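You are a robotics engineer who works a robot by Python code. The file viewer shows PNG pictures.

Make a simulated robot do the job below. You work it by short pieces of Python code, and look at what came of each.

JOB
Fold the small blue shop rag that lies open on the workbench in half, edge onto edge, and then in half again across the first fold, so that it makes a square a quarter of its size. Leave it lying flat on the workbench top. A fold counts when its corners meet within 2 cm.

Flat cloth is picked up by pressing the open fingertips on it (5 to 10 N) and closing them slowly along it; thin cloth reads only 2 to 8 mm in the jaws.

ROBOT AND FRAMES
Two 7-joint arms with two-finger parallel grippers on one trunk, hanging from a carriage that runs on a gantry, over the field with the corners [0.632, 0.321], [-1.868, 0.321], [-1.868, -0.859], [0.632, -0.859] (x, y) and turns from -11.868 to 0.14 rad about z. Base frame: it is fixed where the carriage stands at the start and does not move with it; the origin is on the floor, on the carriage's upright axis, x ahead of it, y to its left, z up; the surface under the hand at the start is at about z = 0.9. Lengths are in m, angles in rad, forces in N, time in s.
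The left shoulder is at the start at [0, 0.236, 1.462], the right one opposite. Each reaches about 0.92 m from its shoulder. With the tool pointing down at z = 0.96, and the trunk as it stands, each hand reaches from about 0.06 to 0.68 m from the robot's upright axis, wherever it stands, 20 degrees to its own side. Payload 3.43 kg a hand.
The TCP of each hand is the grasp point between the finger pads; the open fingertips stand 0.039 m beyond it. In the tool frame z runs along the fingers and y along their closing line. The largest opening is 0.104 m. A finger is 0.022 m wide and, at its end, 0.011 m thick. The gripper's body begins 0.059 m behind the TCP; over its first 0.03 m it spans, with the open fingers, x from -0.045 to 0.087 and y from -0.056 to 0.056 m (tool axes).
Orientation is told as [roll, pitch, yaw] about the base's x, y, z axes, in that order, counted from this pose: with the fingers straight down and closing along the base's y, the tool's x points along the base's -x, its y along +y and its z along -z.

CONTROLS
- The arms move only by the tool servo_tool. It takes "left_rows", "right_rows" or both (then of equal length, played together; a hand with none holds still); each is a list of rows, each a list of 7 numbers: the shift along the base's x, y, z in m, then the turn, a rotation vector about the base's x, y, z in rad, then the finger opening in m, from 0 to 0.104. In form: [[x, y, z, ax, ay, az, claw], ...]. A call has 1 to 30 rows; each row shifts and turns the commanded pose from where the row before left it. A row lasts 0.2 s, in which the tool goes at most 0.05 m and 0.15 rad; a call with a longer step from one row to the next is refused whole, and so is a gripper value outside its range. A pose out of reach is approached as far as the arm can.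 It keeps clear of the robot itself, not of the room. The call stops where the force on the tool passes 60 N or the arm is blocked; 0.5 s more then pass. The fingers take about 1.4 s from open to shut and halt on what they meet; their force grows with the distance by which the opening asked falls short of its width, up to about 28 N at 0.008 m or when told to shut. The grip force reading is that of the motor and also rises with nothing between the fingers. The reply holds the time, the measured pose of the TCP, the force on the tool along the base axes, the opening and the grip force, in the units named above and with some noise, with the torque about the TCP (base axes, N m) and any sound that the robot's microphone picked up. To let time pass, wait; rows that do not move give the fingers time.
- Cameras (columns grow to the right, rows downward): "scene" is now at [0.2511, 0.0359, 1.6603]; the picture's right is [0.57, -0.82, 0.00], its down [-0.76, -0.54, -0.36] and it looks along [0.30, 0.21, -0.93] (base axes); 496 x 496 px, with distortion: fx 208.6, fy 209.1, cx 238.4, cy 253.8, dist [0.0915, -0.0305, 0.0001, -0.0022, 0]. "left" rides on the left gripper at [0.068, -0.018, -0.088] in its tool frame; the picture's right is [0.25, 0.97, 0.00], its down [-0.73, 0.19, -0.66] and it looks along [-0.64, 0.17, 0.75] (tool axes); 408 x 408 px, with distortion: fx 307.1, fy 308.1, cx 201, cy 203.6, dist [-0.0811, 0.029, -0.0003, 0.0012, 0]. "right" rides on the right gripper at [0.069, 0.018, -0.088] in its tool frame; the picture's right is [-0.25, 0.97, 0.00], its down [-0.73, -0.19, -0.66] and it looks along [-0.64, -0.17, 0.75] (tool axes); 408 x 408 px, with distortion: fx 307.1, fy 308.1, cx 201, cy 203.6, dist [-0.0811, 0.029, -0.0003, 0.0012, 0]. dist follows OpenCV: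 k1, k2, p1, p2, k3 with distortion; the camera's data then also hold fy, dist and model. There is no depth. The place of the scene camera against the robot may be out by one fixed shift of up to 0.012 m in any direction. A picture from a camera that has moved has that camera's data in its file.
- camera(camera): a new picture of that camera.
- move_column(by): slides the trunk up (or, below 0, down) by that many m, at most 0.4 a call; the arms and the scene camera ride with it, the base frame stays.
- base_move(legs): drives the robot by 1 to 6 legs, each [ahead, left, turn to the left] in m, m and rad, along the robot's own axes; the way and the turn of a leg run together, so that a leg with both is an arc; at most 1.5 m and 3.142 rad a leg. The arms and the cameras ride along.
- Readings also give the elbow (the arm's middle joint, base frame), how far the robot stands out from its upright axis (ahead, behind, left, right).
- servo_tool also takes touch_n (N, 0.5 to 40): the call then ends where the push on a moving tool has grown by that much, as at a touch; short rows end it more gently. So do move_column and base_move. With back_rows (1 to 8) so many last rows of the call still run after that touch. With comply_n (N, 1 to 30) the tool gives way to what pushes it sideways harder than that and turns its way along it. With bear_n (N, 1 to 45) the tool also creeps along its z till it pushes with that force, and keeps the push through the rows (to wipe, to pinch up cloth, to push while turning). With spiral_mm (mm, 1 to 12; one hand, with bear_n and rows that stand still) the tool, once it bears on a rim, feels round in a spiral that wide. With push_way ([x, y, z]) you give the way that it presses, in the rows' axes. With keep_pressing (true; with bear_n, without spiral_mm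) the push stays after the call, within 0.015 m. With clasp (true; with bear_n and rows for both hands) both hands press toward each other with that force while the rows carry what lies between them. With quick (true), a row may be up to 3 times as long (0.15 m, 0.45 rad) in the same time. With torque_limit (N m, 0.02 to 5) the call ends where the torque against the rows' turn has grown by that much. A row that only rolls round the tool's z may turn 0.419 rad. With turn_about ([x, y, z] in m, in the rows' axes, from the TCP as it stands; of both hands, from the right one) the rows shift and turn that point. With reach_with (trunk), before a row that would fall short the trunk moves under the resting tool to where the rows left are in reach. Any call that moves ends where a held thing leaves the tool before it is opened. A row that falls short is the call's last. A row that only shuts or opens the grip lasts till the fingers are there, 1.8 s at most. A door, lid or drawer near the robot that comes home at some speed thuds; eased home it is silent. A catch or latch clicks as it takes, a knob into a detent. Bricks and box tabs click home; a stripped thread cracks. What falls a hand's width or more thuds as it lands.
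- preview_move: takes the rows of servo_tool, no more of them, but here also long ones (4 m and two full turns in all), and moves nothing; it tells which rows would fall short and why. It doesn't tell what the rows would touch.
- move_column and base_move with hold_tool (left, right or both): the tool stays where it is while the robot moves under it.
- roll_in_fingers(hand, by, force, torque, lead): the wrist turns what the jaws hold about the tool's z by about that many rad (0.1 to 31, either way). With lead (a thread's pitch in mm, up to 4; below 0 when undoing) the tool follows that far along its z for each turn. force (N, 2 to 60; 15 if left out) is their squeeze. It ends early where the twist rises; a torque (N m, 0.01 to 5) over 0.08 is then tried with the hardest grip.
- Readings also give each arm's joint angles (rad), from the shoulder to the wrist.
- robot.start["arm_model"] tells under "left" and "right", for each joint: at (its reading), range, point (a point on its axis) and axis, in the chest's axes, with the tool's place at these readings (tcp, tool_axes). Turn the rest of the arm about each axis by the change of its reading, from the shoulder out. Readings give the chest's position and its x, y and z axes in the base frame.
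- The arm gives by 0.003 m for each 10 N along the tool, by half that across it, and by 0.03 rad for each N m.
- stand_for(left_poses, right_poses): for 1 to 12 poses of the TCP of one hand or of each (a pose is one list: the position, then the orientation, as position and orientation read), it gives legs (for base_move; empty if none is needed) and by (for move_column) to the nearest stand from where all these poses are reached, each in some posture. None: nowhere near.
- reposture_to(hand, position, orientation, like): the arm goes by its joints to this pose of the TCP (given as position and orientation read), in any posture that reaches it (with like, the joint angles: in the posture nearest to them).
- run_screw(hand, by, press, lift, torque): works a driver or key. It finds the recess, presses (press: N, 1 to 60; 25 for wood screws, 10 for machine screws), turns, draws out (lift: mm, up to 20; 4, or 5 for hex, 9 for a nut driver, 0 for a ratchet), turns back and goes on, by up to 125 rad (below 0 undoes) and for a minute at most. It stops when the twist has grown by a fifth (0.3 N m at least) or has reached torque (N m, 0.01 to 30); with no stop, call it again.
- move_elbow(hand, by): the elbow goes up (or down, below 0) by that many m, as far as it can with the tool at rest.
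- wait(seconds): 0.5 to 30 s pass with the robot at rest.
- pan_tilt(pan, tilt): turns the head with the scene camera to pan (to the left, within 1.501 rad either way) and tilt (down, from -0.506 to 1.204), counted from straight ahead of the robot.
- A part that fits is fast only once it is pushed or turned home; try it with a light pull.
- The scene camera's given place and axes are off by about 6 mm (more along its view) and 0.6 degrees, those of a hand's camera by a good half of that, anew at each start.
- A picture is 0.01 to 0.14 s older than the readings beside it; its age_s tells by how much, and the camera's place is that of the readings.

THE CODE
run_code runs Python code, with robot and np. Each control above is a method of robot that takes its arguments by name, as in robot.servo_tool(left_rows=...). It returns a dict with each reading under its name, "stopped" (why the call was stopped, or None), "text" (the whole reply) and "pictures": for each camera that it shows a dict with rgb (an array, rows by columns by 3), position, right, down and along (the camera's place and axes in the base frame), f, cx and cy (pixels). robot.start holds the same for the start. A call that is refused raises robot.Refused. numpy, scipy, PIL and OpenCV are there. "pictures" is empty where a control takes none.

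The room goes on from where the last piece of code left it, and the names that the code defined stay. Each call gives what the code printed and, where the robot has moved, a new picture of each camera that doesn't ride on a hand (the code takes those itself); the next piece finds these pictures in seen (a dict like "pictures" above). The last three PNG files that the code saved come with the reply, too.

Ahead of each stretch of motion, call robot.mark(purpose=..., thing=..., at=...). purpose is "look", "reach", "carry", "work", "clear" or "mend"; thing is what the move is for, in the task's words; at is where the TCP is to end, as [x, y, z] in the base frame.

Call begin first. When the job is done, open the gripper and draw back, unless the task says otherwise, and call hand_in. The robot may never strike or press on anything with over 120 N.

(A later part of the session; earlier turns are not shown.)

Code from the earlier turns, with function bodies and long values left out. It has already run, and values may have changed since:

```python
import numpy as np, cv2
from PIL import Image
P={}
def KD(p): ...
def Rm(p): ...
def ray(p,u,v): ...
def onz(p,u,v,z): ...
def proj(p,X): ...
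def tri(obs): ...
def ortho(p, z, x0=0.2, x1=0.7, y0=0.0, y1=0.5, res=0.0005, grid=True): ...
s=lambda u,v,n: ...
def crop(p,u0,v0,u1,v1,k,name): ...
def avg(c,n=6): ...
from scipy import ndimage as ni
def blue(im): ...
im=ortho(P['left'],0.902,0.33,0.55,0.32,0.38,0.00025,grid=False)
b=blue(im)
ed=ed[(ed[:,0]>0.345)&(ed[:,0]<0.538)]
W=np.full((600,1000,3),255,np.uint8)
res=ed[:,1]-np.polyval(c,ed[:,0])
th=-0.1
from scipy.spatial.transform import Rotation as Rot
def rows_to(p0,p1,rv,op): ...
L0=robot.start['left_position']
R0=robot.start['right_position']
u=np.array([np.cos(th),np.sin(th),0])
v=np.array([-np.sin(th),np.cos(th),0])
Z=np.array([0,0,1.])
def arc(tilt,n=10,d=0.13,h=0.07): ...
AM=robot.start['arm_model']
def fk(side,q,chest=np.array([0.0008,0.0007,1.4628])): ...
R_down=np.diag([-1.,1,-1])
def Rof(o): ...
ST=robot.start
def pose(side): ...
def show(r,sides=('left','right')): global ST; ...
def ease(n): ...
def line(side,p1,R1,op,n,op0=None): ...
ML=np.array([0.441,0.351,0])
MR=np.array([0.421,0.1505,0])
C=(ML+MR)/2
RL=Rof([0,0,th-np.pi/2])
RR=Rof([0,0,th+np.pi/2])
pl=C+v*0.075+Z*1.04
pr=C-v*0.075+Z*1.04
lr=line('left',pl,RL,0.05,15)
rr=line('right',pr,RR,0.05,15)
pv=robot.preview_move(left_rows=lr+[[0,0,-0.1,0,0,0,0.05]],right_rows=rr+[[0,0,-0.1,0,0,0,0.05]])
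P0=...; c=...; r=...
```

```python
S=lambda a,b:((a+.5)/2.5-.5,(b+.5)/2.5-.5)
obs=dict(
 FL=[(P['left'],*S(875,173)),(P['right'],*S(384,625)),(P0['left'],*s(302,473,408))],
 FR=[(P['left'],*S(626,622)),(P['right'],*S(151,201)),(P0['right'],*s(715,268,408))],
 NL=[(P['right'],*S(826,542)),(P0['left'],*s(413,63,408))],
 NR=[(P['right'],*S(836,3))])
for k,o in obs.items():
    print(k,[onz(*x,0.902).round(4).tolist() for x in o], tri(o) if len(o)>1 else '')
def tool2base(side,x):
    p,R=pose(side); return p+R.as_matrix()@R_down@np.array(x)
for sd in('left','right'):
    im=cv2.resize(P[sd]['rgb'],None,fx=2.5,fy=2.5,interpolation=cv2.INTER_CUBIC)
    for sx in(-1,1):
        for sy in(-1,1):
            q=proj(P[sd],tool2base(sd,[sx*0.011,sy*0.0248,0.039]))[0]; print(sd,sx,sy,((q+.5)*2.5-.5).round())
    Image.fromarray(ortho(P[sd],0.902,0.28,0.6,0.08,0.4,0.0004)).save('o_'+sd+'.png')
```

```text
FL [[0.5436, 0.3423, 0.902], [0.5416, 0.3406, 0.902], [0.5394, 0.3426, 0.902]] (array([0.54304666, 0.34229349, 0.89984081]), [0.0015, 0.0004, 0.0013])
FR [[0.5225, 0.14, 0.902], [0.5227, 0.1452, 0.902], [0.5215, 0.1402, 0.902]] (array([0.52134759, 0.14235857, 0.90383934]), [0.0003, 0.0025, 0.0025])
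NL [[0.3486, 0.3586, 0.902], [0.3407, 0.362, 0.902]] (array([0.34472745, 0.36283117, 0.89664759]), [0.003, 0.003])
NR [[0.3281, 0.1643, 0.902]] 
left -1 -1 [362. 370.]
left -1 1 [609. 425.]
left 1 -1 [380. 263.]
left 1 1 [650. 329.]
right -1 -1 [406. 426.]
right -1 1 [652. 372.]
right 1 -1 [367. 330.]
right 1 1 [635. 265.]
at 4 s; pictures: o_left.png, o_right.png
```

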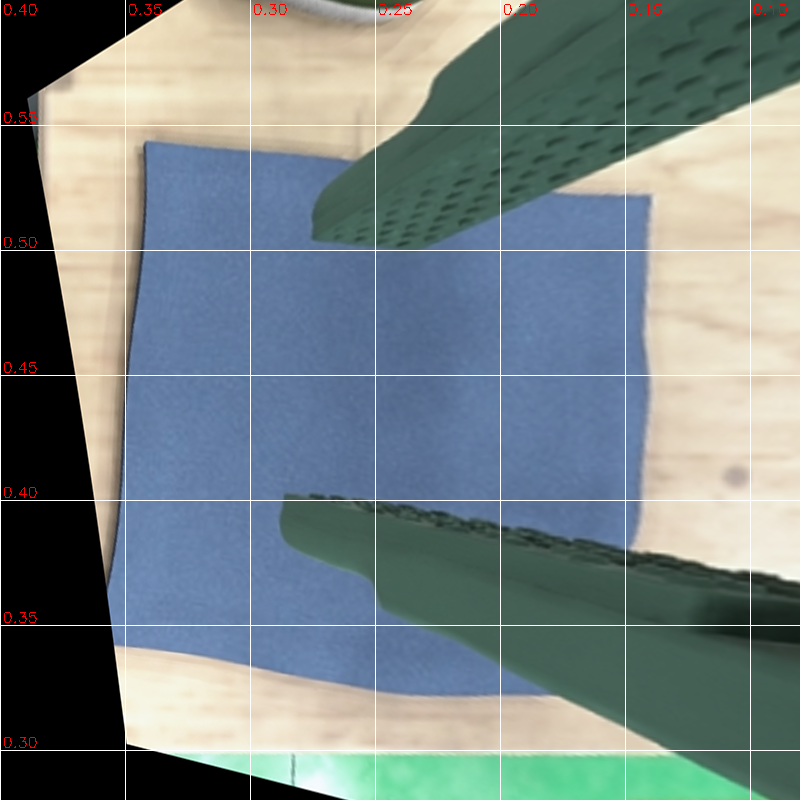

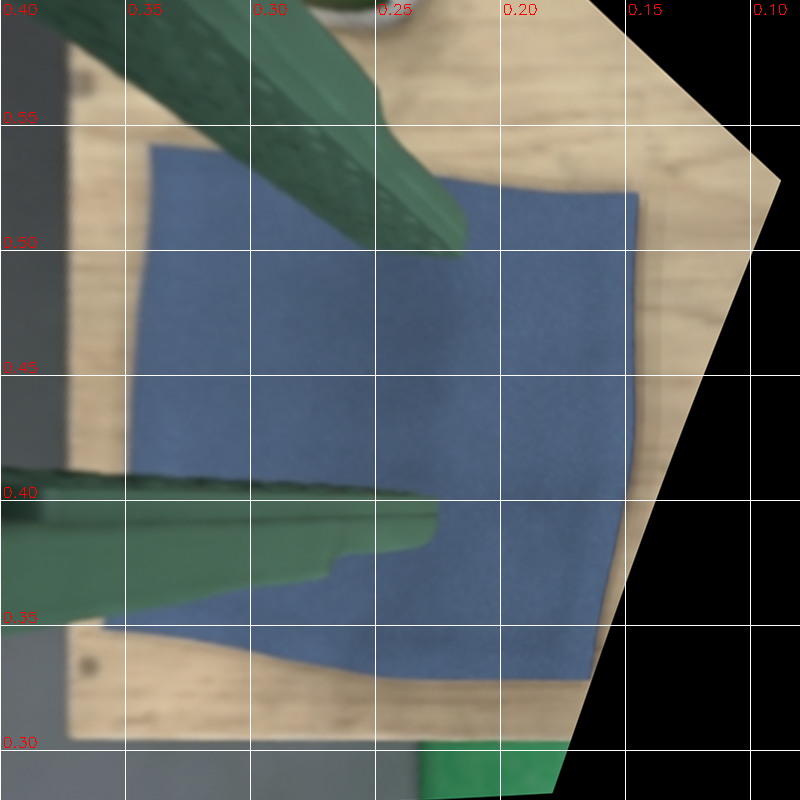

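```python
def toolray(side,p,uv,st):
    o,d=ray(p,*uv); Rt=Rof(st[side+'_orientation']).as_matrix()@R_down
    return Rt.T@(o-np.array(st[side+'_position'])),Rt.T@d
for side,p,st,pts in [('left',P['left'],ST,[S(374,279),S(683,354),S(633,457)]),('right',P['right'],ST,[S(624,298),S(340,367),S(380,458)]),
   ('left',P0['left'],robot.start,[s(213,209,408),s(211,318,408),s(783,353,408),s(732,440,408)]),('right',P0['right'],robot.start,[s(748,236,408),s(752,326,408),s(216,363,408),s(259,439,408)])]:
    for uv in pts:
        o,d=toolray(side,p,uv,st)
        print(side,st[side+'_opening'],[ (o+d*(z-o[2])/d[2]).round(4).tolist() for z in (0.02,0.03,0.039)])
```

```text
left 0.0497 [[0.0169, -0.0243, 0.02], [0.0121, -0.0249, 0.03], [0.0078, -0.0254, 0.039]]
left 0.0497 [[0.0169, 0.0252, 0.02], [0.0121, 0.0291, 0.03], [0.0078, 0.0327, 0.039]]
left 0.0497 [[-0.0043, 0.0248, 0.02], [-0.0111, 0.0287, 0.03], [-0.0173, 0.0322, 0.039]]
right 0.0496 [[0.015, 0.0211, 0.02], [0.01, 0.0215, 0.03], [0.0054, 0.0219, 0.039]]
right 0.0496 [[0.0148, -0.0251, 0.02], [0.0097, -0.029, 0.03], [0.0051, -0.0325, 0.039]]
right 0.0496 [[-0.0042, -0.0253, 0.02], [-0.011, -0.0292, 0.03], [-0.0172, -0.0327, 0.039]]
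left 0.1042 [[0.021, -0.0473, 0.02], [0.0166, -0.05, 0.03], [0.0126, -0.0525, 0.039]]
left 0.1042 [[0.0028, -0.0471, 0.02], [-0.0034, -0.0498, 0.03], [-0.0089, -0.0523, 0.039]]
left 0.1042 [[0.0204, 0.0456, 0.02], [0.0159, 0.0514, 0.03], [0.0118, 0.0567, 0.039]]
left 0.1042 [[0.0016, 0.0455, 0.02], [-0.0047, 0.0514, 0.03], [-0.0103, 0.0566, 0.039]]
right 0.1041 [[0.0168, 0.0441, 0.02], [0.012, 0.0465, 0.03], [0.0077, 0.0488, 0.039]]
right 0.1041 [[0.0011, 0.0441, 0.02], [-0.0051, 0.0465, 0.03], [-0.0107, 0.0487, 0.039]]
right 0.1041 [[0.0173, -0.0443, 0.02], [0.0126, -0.0499, 0.03], [0.0084, -0.0549, 0.039]]
right 0.1041 [[0.0007, -0.0443, 0.02], [-0.0056, -0.0499, 0.03], [-0.0112, -0.055, 0.039]]
at 4 s; pictures: none, as the robot has not moved
```

```python
robot.mark(purpose='reach',thing='blue shop rag',at=[0.4386,0.3255,0.934])
lr=line('left',[0.4386,0.3255,0.947],RL,0.05,5); rr=line('right',[0.4228,0.1765,0.947],RR,0.05,5)
r=robot.servo_tool(left_rows=lr,right_rows=rr); show(r)
still=lambda op,n:[[0,0,0,0,0,0,op]]*n
r=robot.servo_tool(left_rows=still(0.05,8),right_rows=still(0.05,8),bear_n=7); show(r); print(r['text'])
def hands(n=2,cs=('left','right')):
    for c in cs:
        P[c]=avg(c,n); Image.fromarray(P[c]['rgb']).resize((1020,1020),Image.BICUBIC).save(c+'.png')
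P1=dict(P)
hands()
```

```text
stopped None t 5.5
left [0.438, 0.327, 0.9475] [-0.002, 0.008, -1.671] F [-0.9, -0.4, -0.3] T [0.02, 0.0, 0.02] op 0.0497 g 0.0
right [0.4227, 0.1755, 0.9486] [-0.004, 0.005, 1.471] F [-0.1, -0.9, -0.5] T [0.02, 0.01, 0.02] op 0.0496 g 0.1
stopped None t 7.5
left [0.4406, 0.3274, 0.9327] [-0.002, 0.008, -1.669] F [-2.0, -0.8, 7.2] T [-0.04, 0.03, -0.04] op 0.0492 g 0.0
right [0.4252, 0.178, 0.9332] [-0.006, 0.0, 1.471] F [-2.0, -1.3, 7.5] T [0.0, 0.07, 0.03] op 0.0492 g 0.1
clock: 7.5
left_position: [0.4406, 0.3274, 0.9327]
left_orientation: [-0.002, 0.008, -1.669]
left_wrist_force: [-2.0, -0.8, 7.2]
left_mean force: [-0.68, 0.01, 2.32]
left_ft_torque: [-0.04, 0.03, -0.04]
left_opening: 0.0492
left_grasp_force: 0.0
left_joint angles: [0.202, -0.166, 0.569, 1.203, 2.494, 1.962, 0.627]
left_elbow: [0.0699, 0.2487, 1.1731]
right_position: [0.4252, 0.178, 0.9332]
right_orientation: [-0.006, 0.0, 1.471]
right_wrist_force: [-2.0, -1.3, 7.5]
right_mean force: [-0.39, -0.42, 2.63]
right_ft_torque: [0.0, 0.07, 0.03]
right_opening: 0.0492
right_grasp_force: 0.1
right_joint angles: [-0.773, 0.524, 0.304, 0.586, 2.623, 1.691, 1.93]
right_elbow: [0.1605, -0.0774, 1.2425]
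left joints allow a turn about the tool's z of: [3.665, -2.269]
right joints allow a turn about the tool's z of: [1.047, -4.887]
trunk travel left (down, up): [-0.475, 0.165]
robot x, y, heading: [-0.0009, 0.0024, 0.003]
stands out: [0.503, 0.104, 0.424, 0.336]
chest position: [0.0, -0.0008, 1.4652]
chest axes: [[1.0, 0.0, 0.0002], [0.0, 1.0, 0.0002], [-0.0002, -0.0002, 1.0]]
head pan, tilt: [0.613, 1.201]
at 7 s; pictures: scene, left.png, right.png
```

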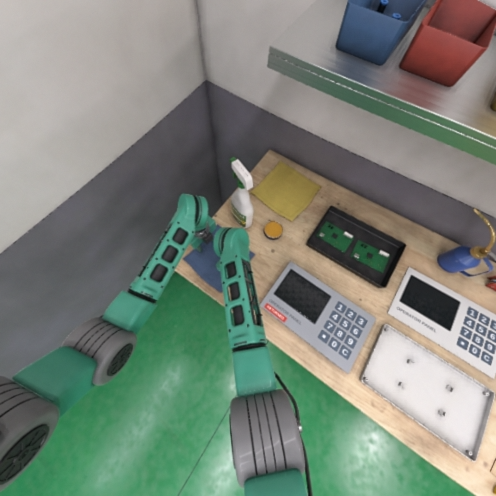

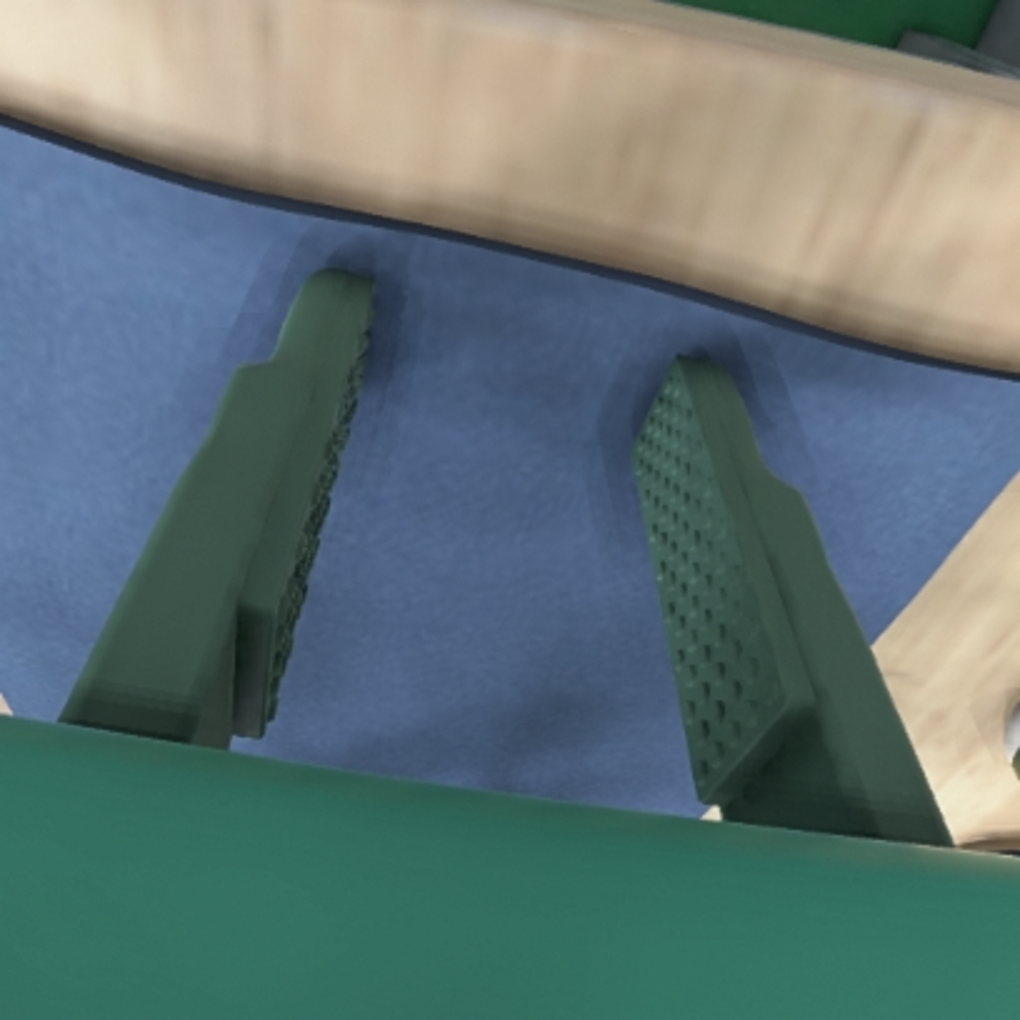

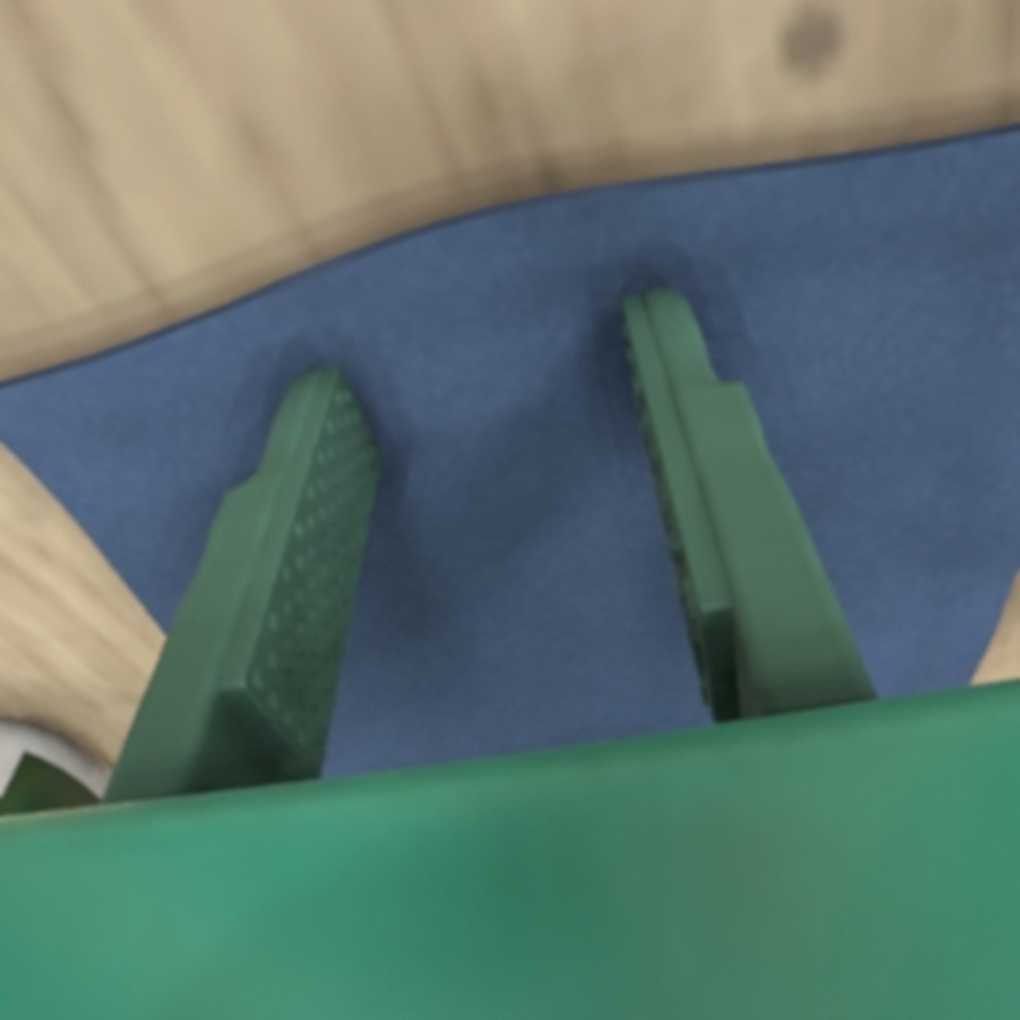

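```python
robot.mark(purpose='work',thing='blue shop rag',at=[0.4406,0.3274,0.925])
rows=[[0,0,-0.0008,0,0,0,o] for o in (0.046,0.042,0.038,0.034)]
r=robot.servo_tool(left_rows=rows,right_rows=rows,bear_n=7); show(r)
hands()
```

```text
stopped None t 27.6
left [0.4406, 0.3284, 0.9298] [0.004, 0.004, -1.67] F [0.1, -0.5, 8.4] T [0.02, 0.03, -0.02] op 0.033 g 0.0
right [0.4254, 0.1779, 0.9297] [-0.008, -0.006, 1.47] F [-1.2, -0.2, 8.4] T [0.01, 0.07, -0.02] op 0.0333 g 0.0
at 28 s; pictures: scene, left.png, right.png
```

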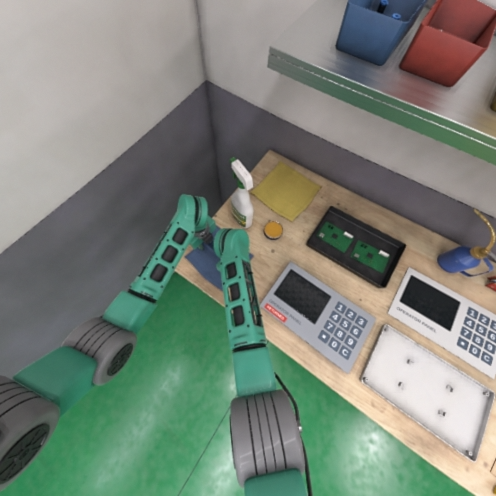

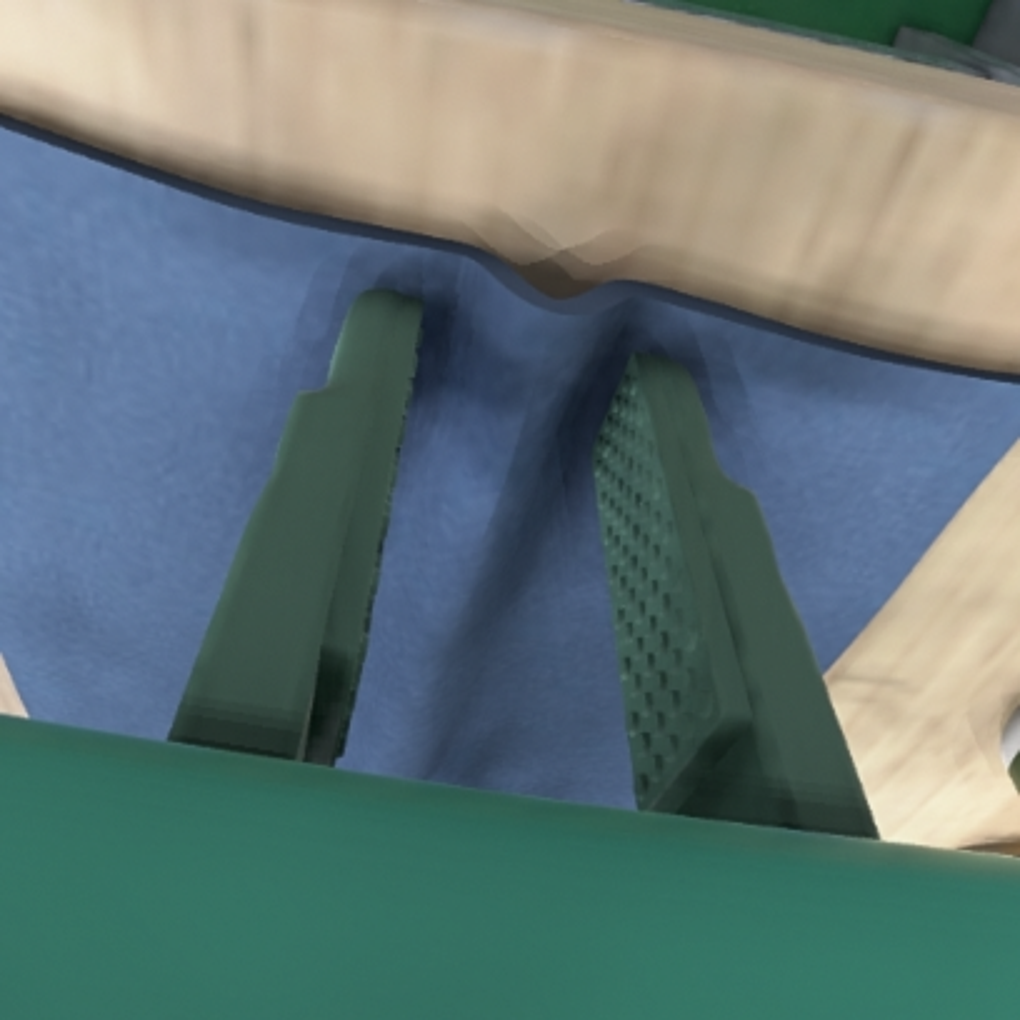

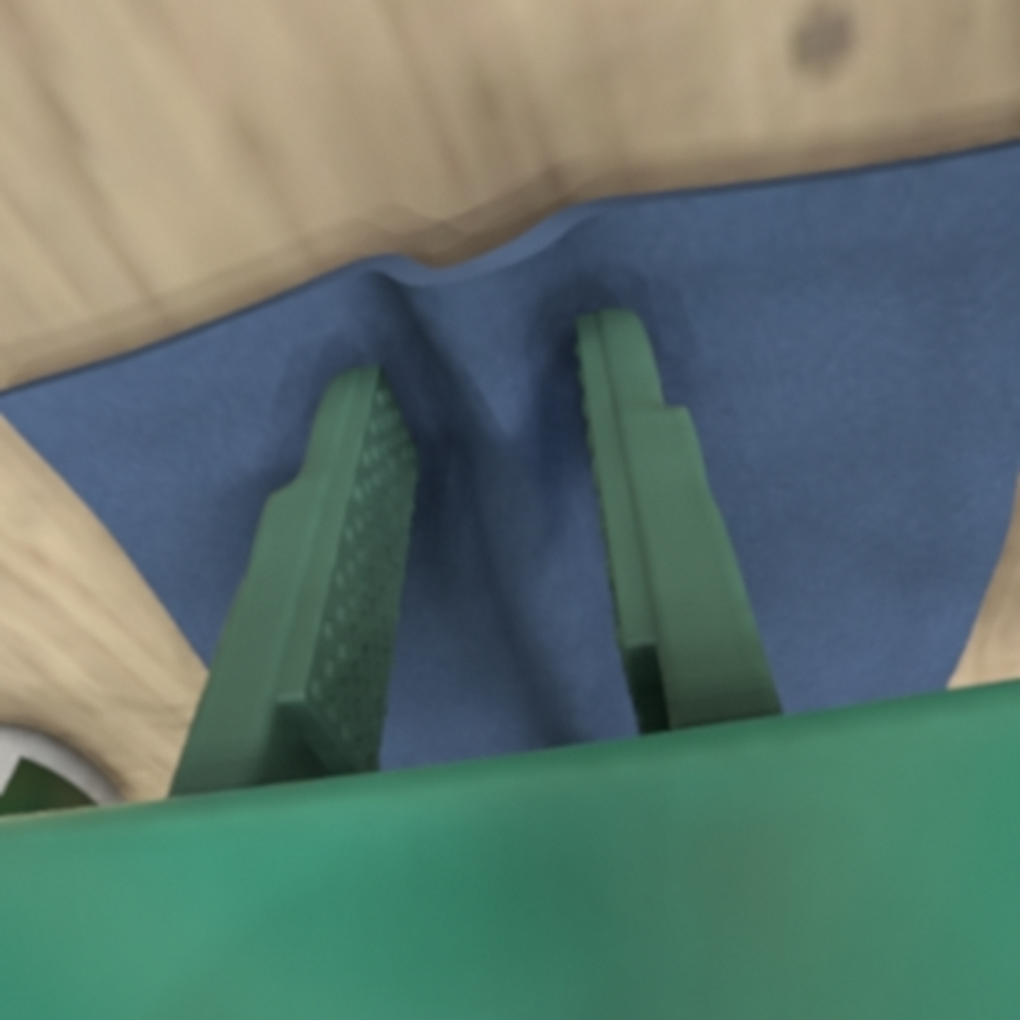

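```python
rows=[[0,0,-0.0008,0,0,0,o] for o in (0.030,0.026,0.022,0.018,0.014,0.010,0.006)]+[[0,0,0,0,0,0,0.0]]*2
r=robot.servo_tool(left_rows=rows,right_rows=rows,bear_n=7); show(r)
hands(1)
```

```text
stopped None t 59.5
left [0.4419, 0.3283, 0.9253] [0.006, 0.0, -1.667] F [0.8, -0.6, 7.5] T [0.06, 0.03, 0.01] op 0.0042 g 27.5
right [0.4261, 0.1779, 0.9256] [-0.005, -0.007, 1.466] F [-1.5, 0.8, 6.0] T [0.01, 0.04, -0.01] op 0.0067 g 5.2
at 59 s; pictures: scene, left.png, right.png
```

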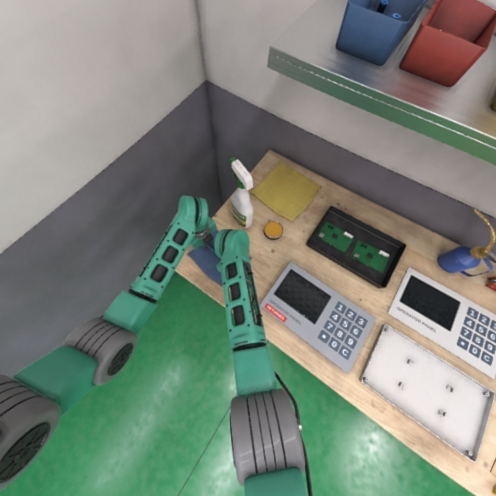

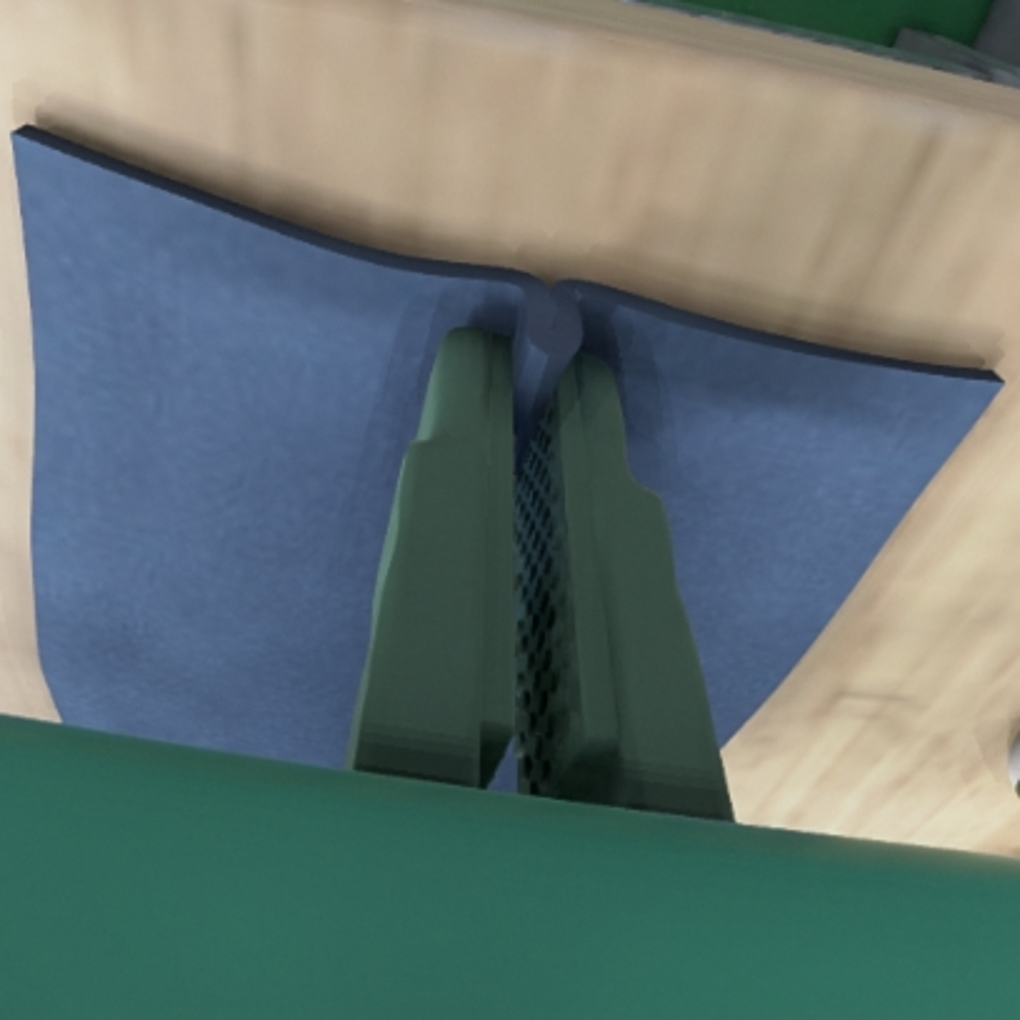

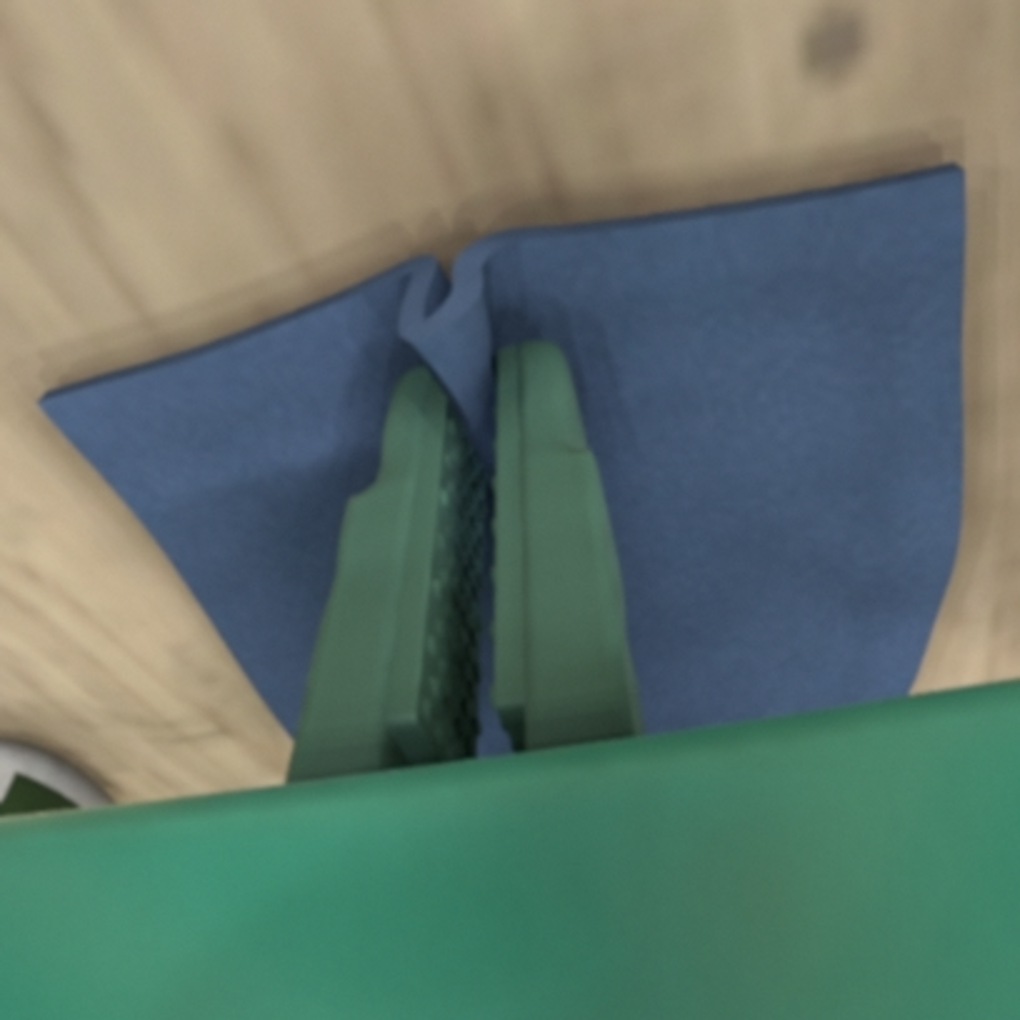

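```python
for sd,pts in (('left',[(12,134),(545,290),(1003,381)]),('right',[(40,402),(445,275),(964,170)])):
    X=[onz(P[sd],*S(*q),0.904) for q in pts]; print(sd,[x.round(4).tolist() for x in X],np.linalg.norm(X[0]-X[1]),np.linalg.norm(X[2]-X[1]))
def rows_path(side,pts,Rs,ops):
    p0,R0=pose(side); rows=[]
    for p,R,o in zip(pts,Rs,ops):
        rows.append([float(x) for x in list(np.array(p)-p0)+list((R*R0.inv()).as_rotvec())+[o]]); p0=np.array(p);R0=R
    return rows
# preview lift + lay-down
for tilt in (0.4,0.5,0.6,0.7):
    rows=[[0,0,0.05,0,0,0,0],list(u*0.05+Z*0.06)+[0,0,0,0]]+[list(-u*0.014-Z*0.01)+list(-v*tilt/10)+[0]]*10+[list(-u*0.04+Z*0.03)+[0,0,0,0.03]]
    print(tilt,robot.preview_move(left_rows=rows,right_rows=rows)['text'])
```

```text
left [[0.3669, 0.3597, 0.904], [0.443, 0.3478, 0.904], [0.5228, 0.3449, 0.904]] 0.07703844592441425 0.07986733151289221
right [[0.4991, 0.1486, 0.904], [0.4245, 0.1529, 0.904], [0.3508, 0.1631, 0.904]] 0.07476866931015297 0.0744115925952318
0.4 every row is in reach
0.5 left hand would fall short: row 11, 12, 13 (row 11: joint 5 at its end (1 is at the shoulder); short by 0.015 m and 0.052 rad; another posture of the arm reaches the last pose; with reach_with the robot looks for a place from which the rows are in reach)
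0.6 left hand would fall short: row 10, 11, 12, 13 (row 10: joint 5 at its end (1 is at the shoulder); short by 0.015 m and 0.052 rad; another posture of the arm reaches the last pose; with reach_with the robot looks for a place from which the rows are in reach)
right hand would fall short: row 13 (row 13: the arm would meet the other arm; short by 0.011 m and 0.0 rad; the last pose is in reach with the trunk moved by 0.1 m; with reach_with the robot looks for a place from which the rows are in reach)
0.7 left hand would fall short: row 9, 10, 11, 12, 13 (row 9: joint 5 at its end (1 is at the shoulder); short by 0.013 m and 0.052 rad; another posture of the arm reaches the last pose; with reach_with the robot looks for a place from which the rows are in reach)
right hand would fall short: row 13 (row 13: the arm would meet the other arm; short by 0.02 m and 0.0 rad; the last pose is in reach with the trunk moved by 0.05 m; with reach_with the robot looks for a place from which the rows are in reach)
at 59 s; pictures: scene
```

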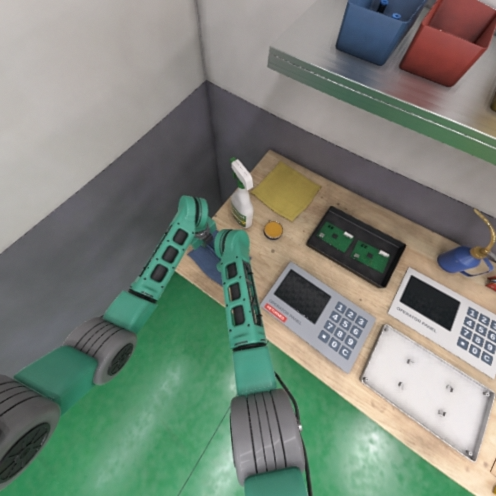

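```python
robot.mark(purpose='work',thing='blue shop rag',at=[0.49,0.323,1.027])
d=[(0,0.006),(0,0.012),(0,0.014),(0,0.014),(0,0.014),(0.002,0.012),(0.005,0.011),(0.009,0.009),(0.011,0.006),(0.011,0.003),(0.008,0.001),(0.004,0)]
rows=[[float(x) for x in list(u*a+Z*b)]+[0,0,0,0.0] for a,b in d]
r=robot.servo_tool(left_rows=rows,right_rows=rows); show(r)
hands(1)
```

```text
stopped None t 62.3
left [0.4887, 0.3229, 1.0226] [0.0, 0.0, -1.667] F [-0.1, -0.7, -0.5] T [-0.03, 0.02, -0.02] op 0.0042 g 28.2
right [0.4732, 0.1722, 1.0221] [-0.004, -0.004, 1.465] F [0.0, 0.9, 0.3] T [0.03, 0.01, -0.01] op 0.0067 g 4.3
at 63 s; pictures: scene, left.png, right.png
```

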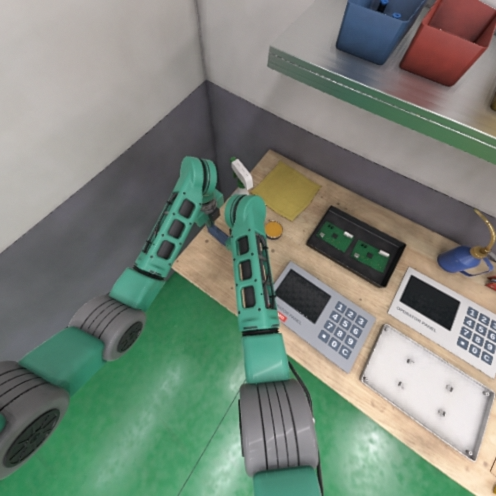

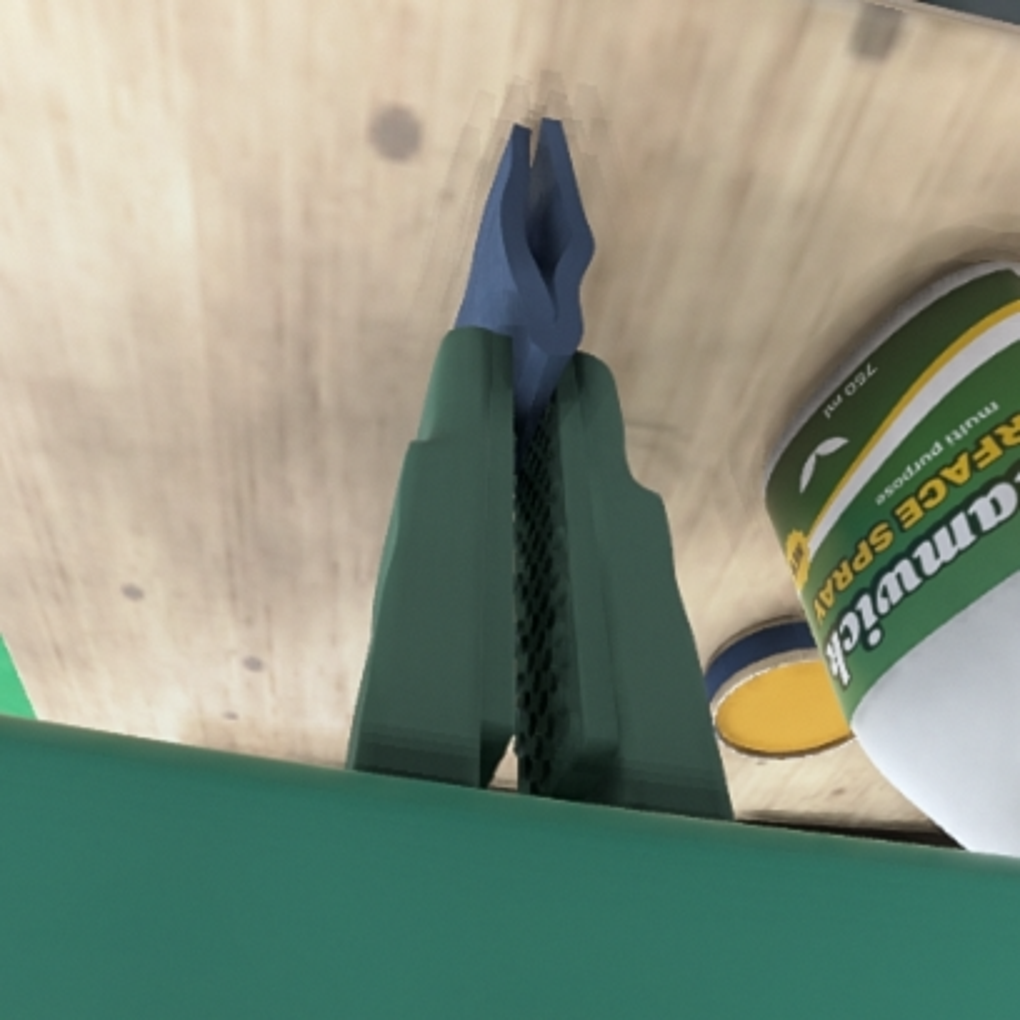

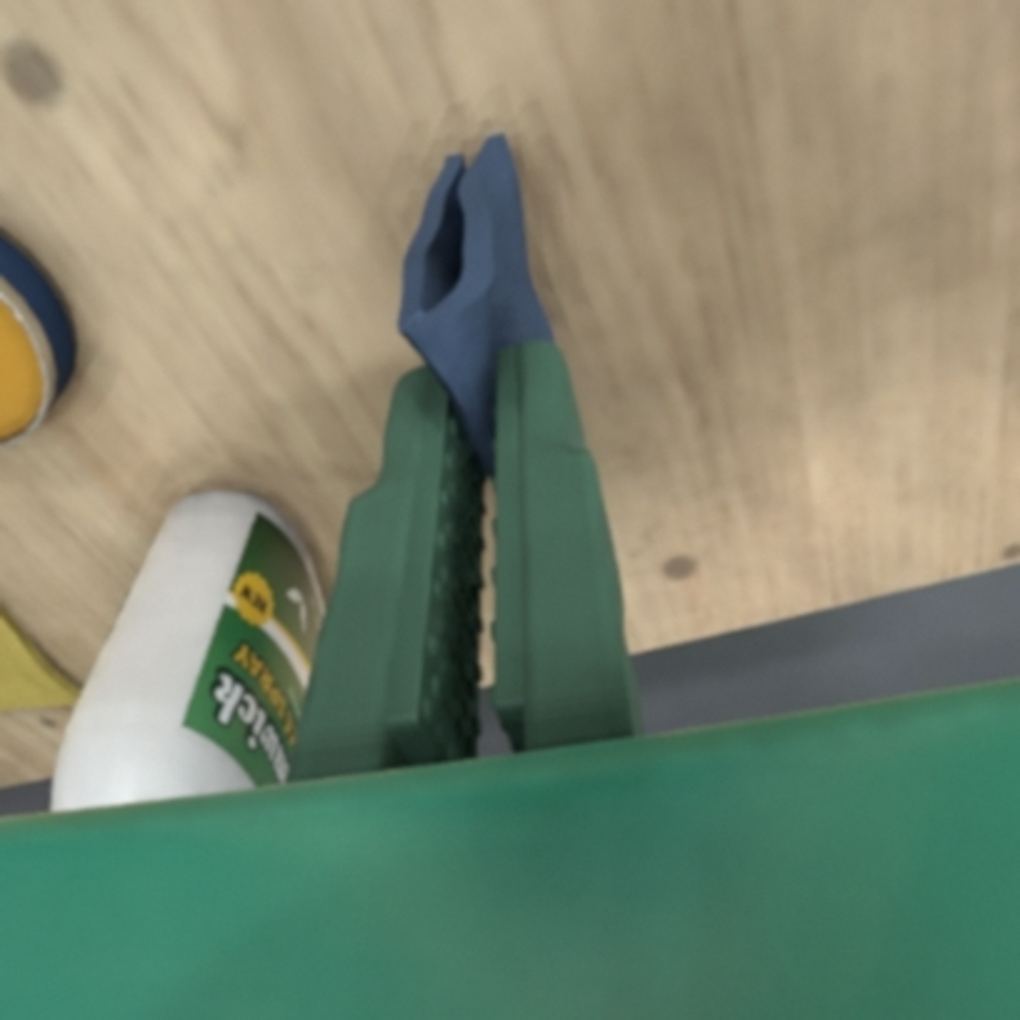

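```python
robot.mark(purpose='work',thing='blue shop rag',at=[0.362,0.335,0.934])
n=18; e=np.r_[0,ease(n)]
hx=-0.127*e; hz=-0.088*(0.75*e+0.25*e**2); tl=0.4*e**1.5
rows=[[float(x) for x in list(u*(hx[i+1]-hx[i])+Z*(hz[i+1]-hz[i]))+list(-v*(tl[i+1]-tl[i]))]+[0.0] for i in range(n)]
pv=robot.preview_move(left_rows=rows,right_rows=rows); print(pv['text'])
if pv['text'].startswith('every row'):
    r=robot.servo_tool(left_rows=rows,right_rows=rows); show(r)
    hands(1)
```

```text
every row is in reach
stopped None t 66.7
left [0.3646, 0.3349, 0.9379] [0.388, 0.004, -1.667] F [0.0, -0.8, 0.5] T [0.04, 0.07, 0.01] op 0.0042 g 27.8
right [0.3476, 0.1839, 0.9358] [-0.401, -0.001, 1.467] F [-0.1, 0.2, -0.5] T [0.02, 0.03, 0.0] op 0.0058 g 4.2
at 68 s; pictures: scene, left.png, right.png
```

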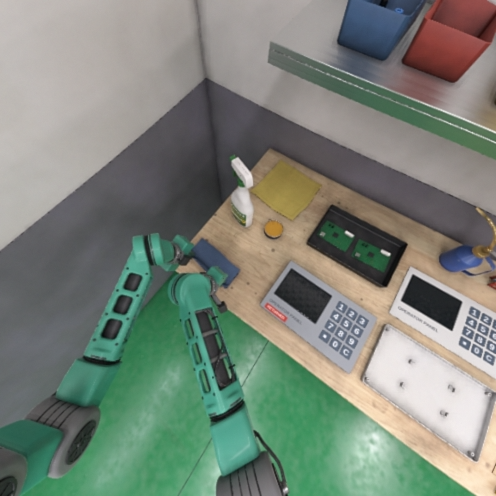

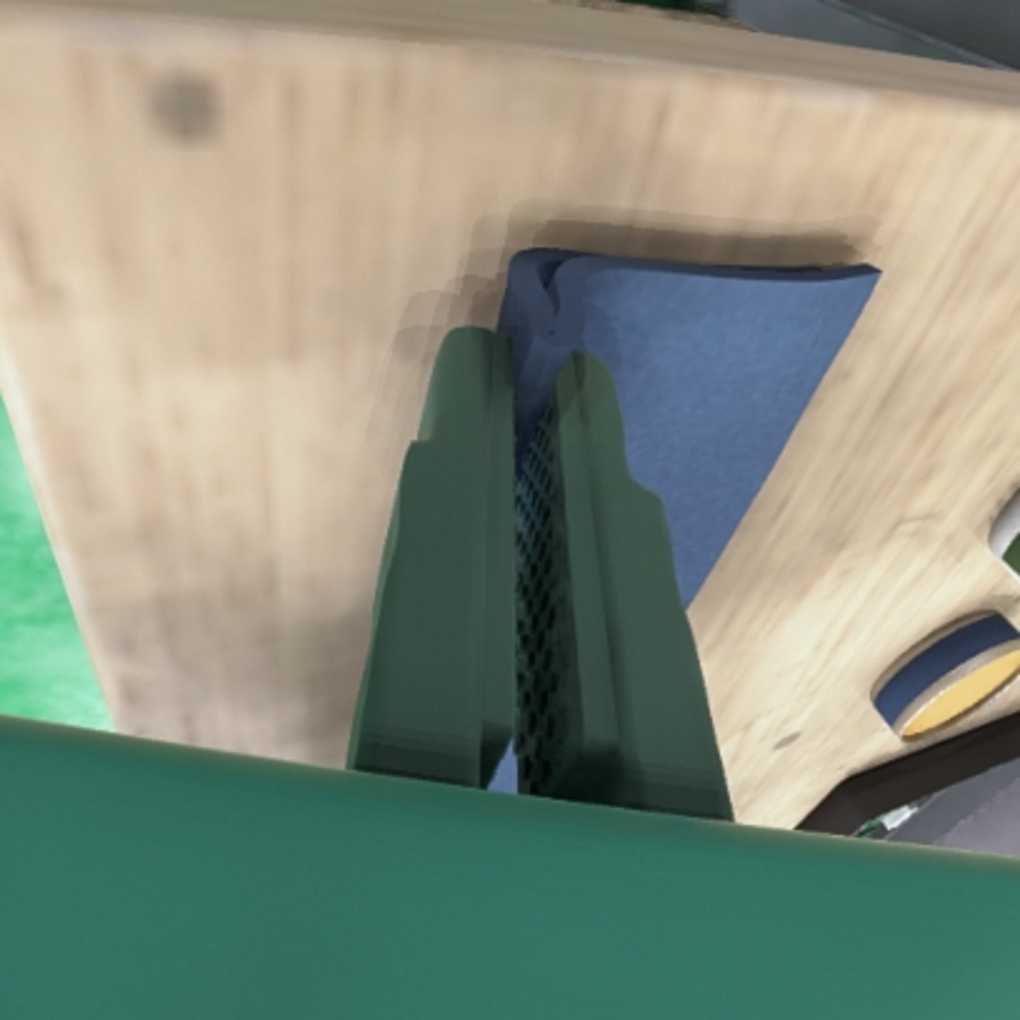

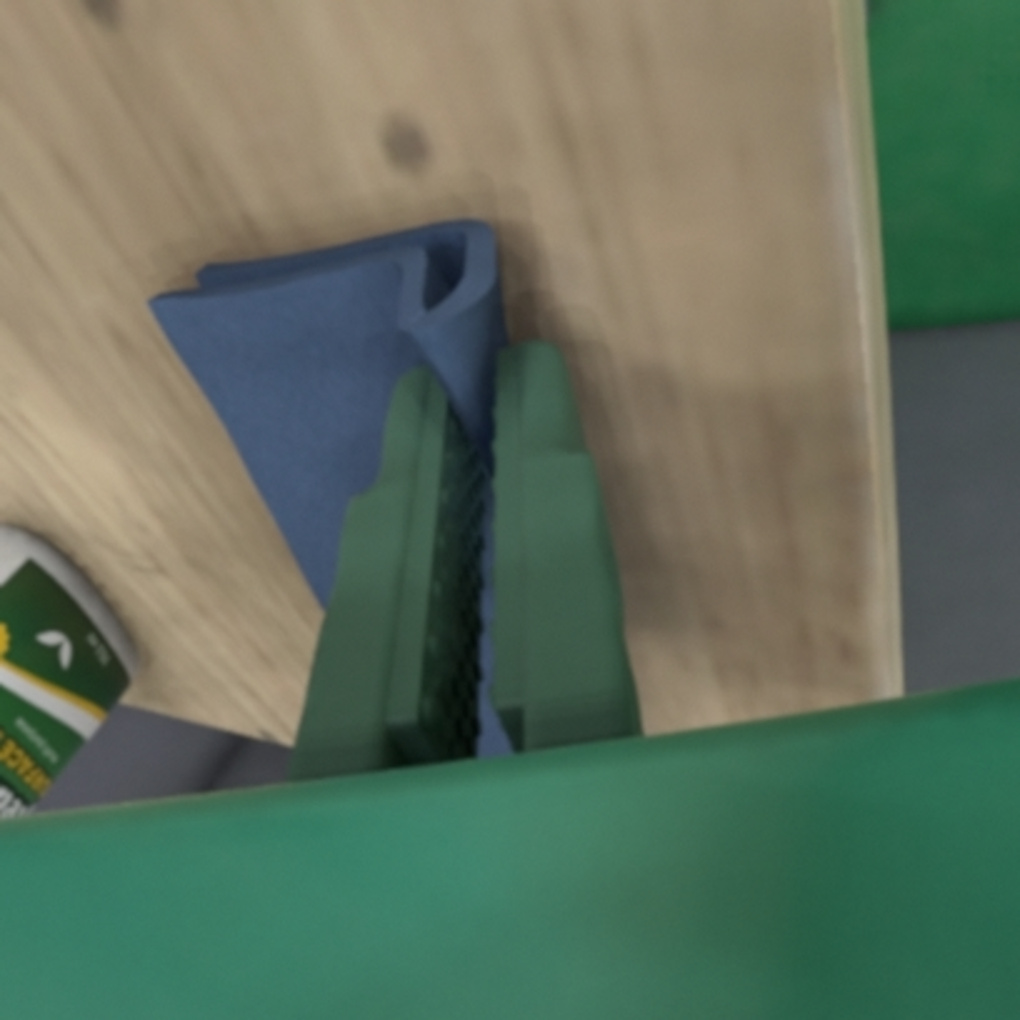

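```python
hands(3)
crop(P['right'],45,75,215,165,6,'a.png'); crop(P['left'],195,75,365,165,6,'b.png')
print('R bottom',onz(P['right'],*S(198,276),0.903),'top',onz(P['right'],*S(150,303),0.907))
print('L top',onz(P['left'],*S(882,270),0.907))
print(ST['left_joint angles'],ST['right_joint angles'])
for t in (0.1,0.2,0.4):
    rows=[list(-v*0+Z*0.004)+list(-v*t/2)+[0]]*2
    print(t,robot.preview_move(left_rows=rows,right_rows=rows)['text'])
from scipy.optimize import least_squares
def ik(side,p,R,q0,chest):
    rg=np.array(AM[side]['range']); Rt=R.as_matrix()@R_down
    def f(q):
        x,Rq,_=fk(side,q,chest); return np.r_[(x-p)*5,Rot.from_matrix(Rq@Rt.T).as_rotvec(),0.003*(q-q0)]
    so=least_squares(f,np.clip(q0,rg[:,0]+1e-3,rg[:,1]-1e-3),bounds=(rg[:,0],rg[:,1])); e=f(so.x)
    return so.x,np.linalg.norm(e[:3])/5,np.linalg.norm(e[3:6])
for dz in (0,-0.05,-0.1,-0.15,-0.2):
  for t in (0.2,0.4):
    out=[]
    for sd in('left','right'):
        p,R=pose(sd); q,e1,e2=ik(sd,p+np.array([-0.01,0,0]),Rot.from_rotvec(-v*t)*R,np.array(ST[sd+'_joint angles']),np.array(ST['chest position'])+Z*dz)
        out.append((q.round(2).tolist(),round(e1,4),round(e2,3)))
    print(dz,t,out)
```

```text
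R bottom [0.42339775 0.15471006 0.903     ] top [0.43712348 0.15645883 0.907     ]
L top [0.46209491 0.3506794  0.907     ]
[0.356, -0.539, 0.361, 1.801, 2.869, 1.515, 0.656] [-1.019, 0.014, 0.62, 0.887, 2.29, 1.618, 2.26]
0.1 left hand would fall short: row 1, 2 (row 1: joint 5 at its end (1 is at the shoulder); short by 0.003 m and 0.052 rad; another posture of the arm reaches the last pose; with reach_with the robot looks for a place from which the rows are in reach)
0.2 left hand would fall short: row 1, 2 (row 1: joint 5 at its end (1 is at the shoulder); short by 0.004 m and 0.087 rad; another posture of the arm reaches the last pose; with reach_with the robot looks for a place from which the rows are in reach)
0.4 left hand would fall short: row 1, 2 (row 1: joint 5 at its end (1 is at the shoulder); short by 0.004 m and 0.192 rad; another posture of the arm reaches the last pose; with reach_with the robot looks for a place from which the rows are in reach)
0 0.2 [([0.31, -0.34, -0.23, 2.19, 2.86, 1.34, 0.8], np.float64(0.0077), np.float64(0.143)), ([-1.11, -0.04, 0.6, 0.93, 2.11, 1.55, 2.43], np.float64(0.0), np.float64(0.0))]
0 0.4 [([0.22, -0.46, -0.23, 2.19, 2.86, 0.94, 1.12], np.float64(0.0174), np.float64(0.246)), ([-1.17, -0.04, 0.55, 0.92, 1.9, 1.5, 2.6], np.float64(0.0), np.float64(0.0))]
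-0.05 0.2 [([0.35, -0.34, -0.23, 2.31, 2.86, 1.5, 0.7], np.float64(0.0056), np.float64(0.103)), ([-1.11, -0.1, 0.7, 1.01, 2.07, 1.68, 2.31], np.float64(0.0), np.float64(0.0))]
-0.05 0.4 [([0.25, -0.45, -0.23, 2.34, 2.86, 1.15, 0.98], np.float64(0.0155), np.float64(0.227)), ([-1.17, -0.11, 0.65, 1.02, 1.88, 1.61, 2.46], np.float64(0.0), np.float64(0.0))]
-0.1 0.2 [([0.39, -0.32, -0.23, 2.43, 2.86, 1.65, 0.61], np.float64(0.0032), np.float64(0.057)), ([-1.11, -0.14, 0.8, 1.06, 2.02, 1.81, 2.19], np.float64(0.0), np.float64(0.0))]
-0.1 0.4 [([0.3, -0.42, -0.23, 2.46, 2.86, 1.36, 0.84], np.float64(0.0131), np.float64(0.198)), ([-1.17, -0.16, 0.74, 1.09, 1.85, 1.72, 2.34], np.float64(0.0), np.float64(0.0))]
-0.15 0.2 [([0.43, -0.31, -0.21, 2.52, 2.86, 1.79, 0.53], np.float64(0.0003), np.float64(0.006)), ([-1.11, -0.16, 0.9, 1.09, 1.96, 1.93, 2.08], np.float64(0.0), np.float64(0.0))]
-0.15 0.4 [([0.36, -0.38, -0.23, 2.57, 2.86, 1.57, 0.71], np.float64(0.0104), np.float64(0.159)), ([-1.17, -0.19, 0.83, 1.13, 1.81, 1.83, 2.21], np.float64(0.0), np.float64(0.0))]
-0.2 0.2 [([0.44, -0.71, 0.58, 2.19, 2.83, 1.88, 0.51], np.float64(0.0), np.float64(0.0)), ([-1.11, -0.17, 1.01, 1.08, 1.89, 2.05, 1.96], np.float64(0.0), np.float64(0.0))]
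-0.2 0.4 [([0.41, -0.4, -0.06, 2.57, 2.86, 1.76, 0.6], np.float64(0.0073), np.float64(0.111)), ([-1.17, -0.2, 0.93, 1.15, 1.76, 1.93, 2.09], np.float64(0.0), np.float64(0.0))]
at 68 s; pictures: scene, right.png, a.png, b.png
```

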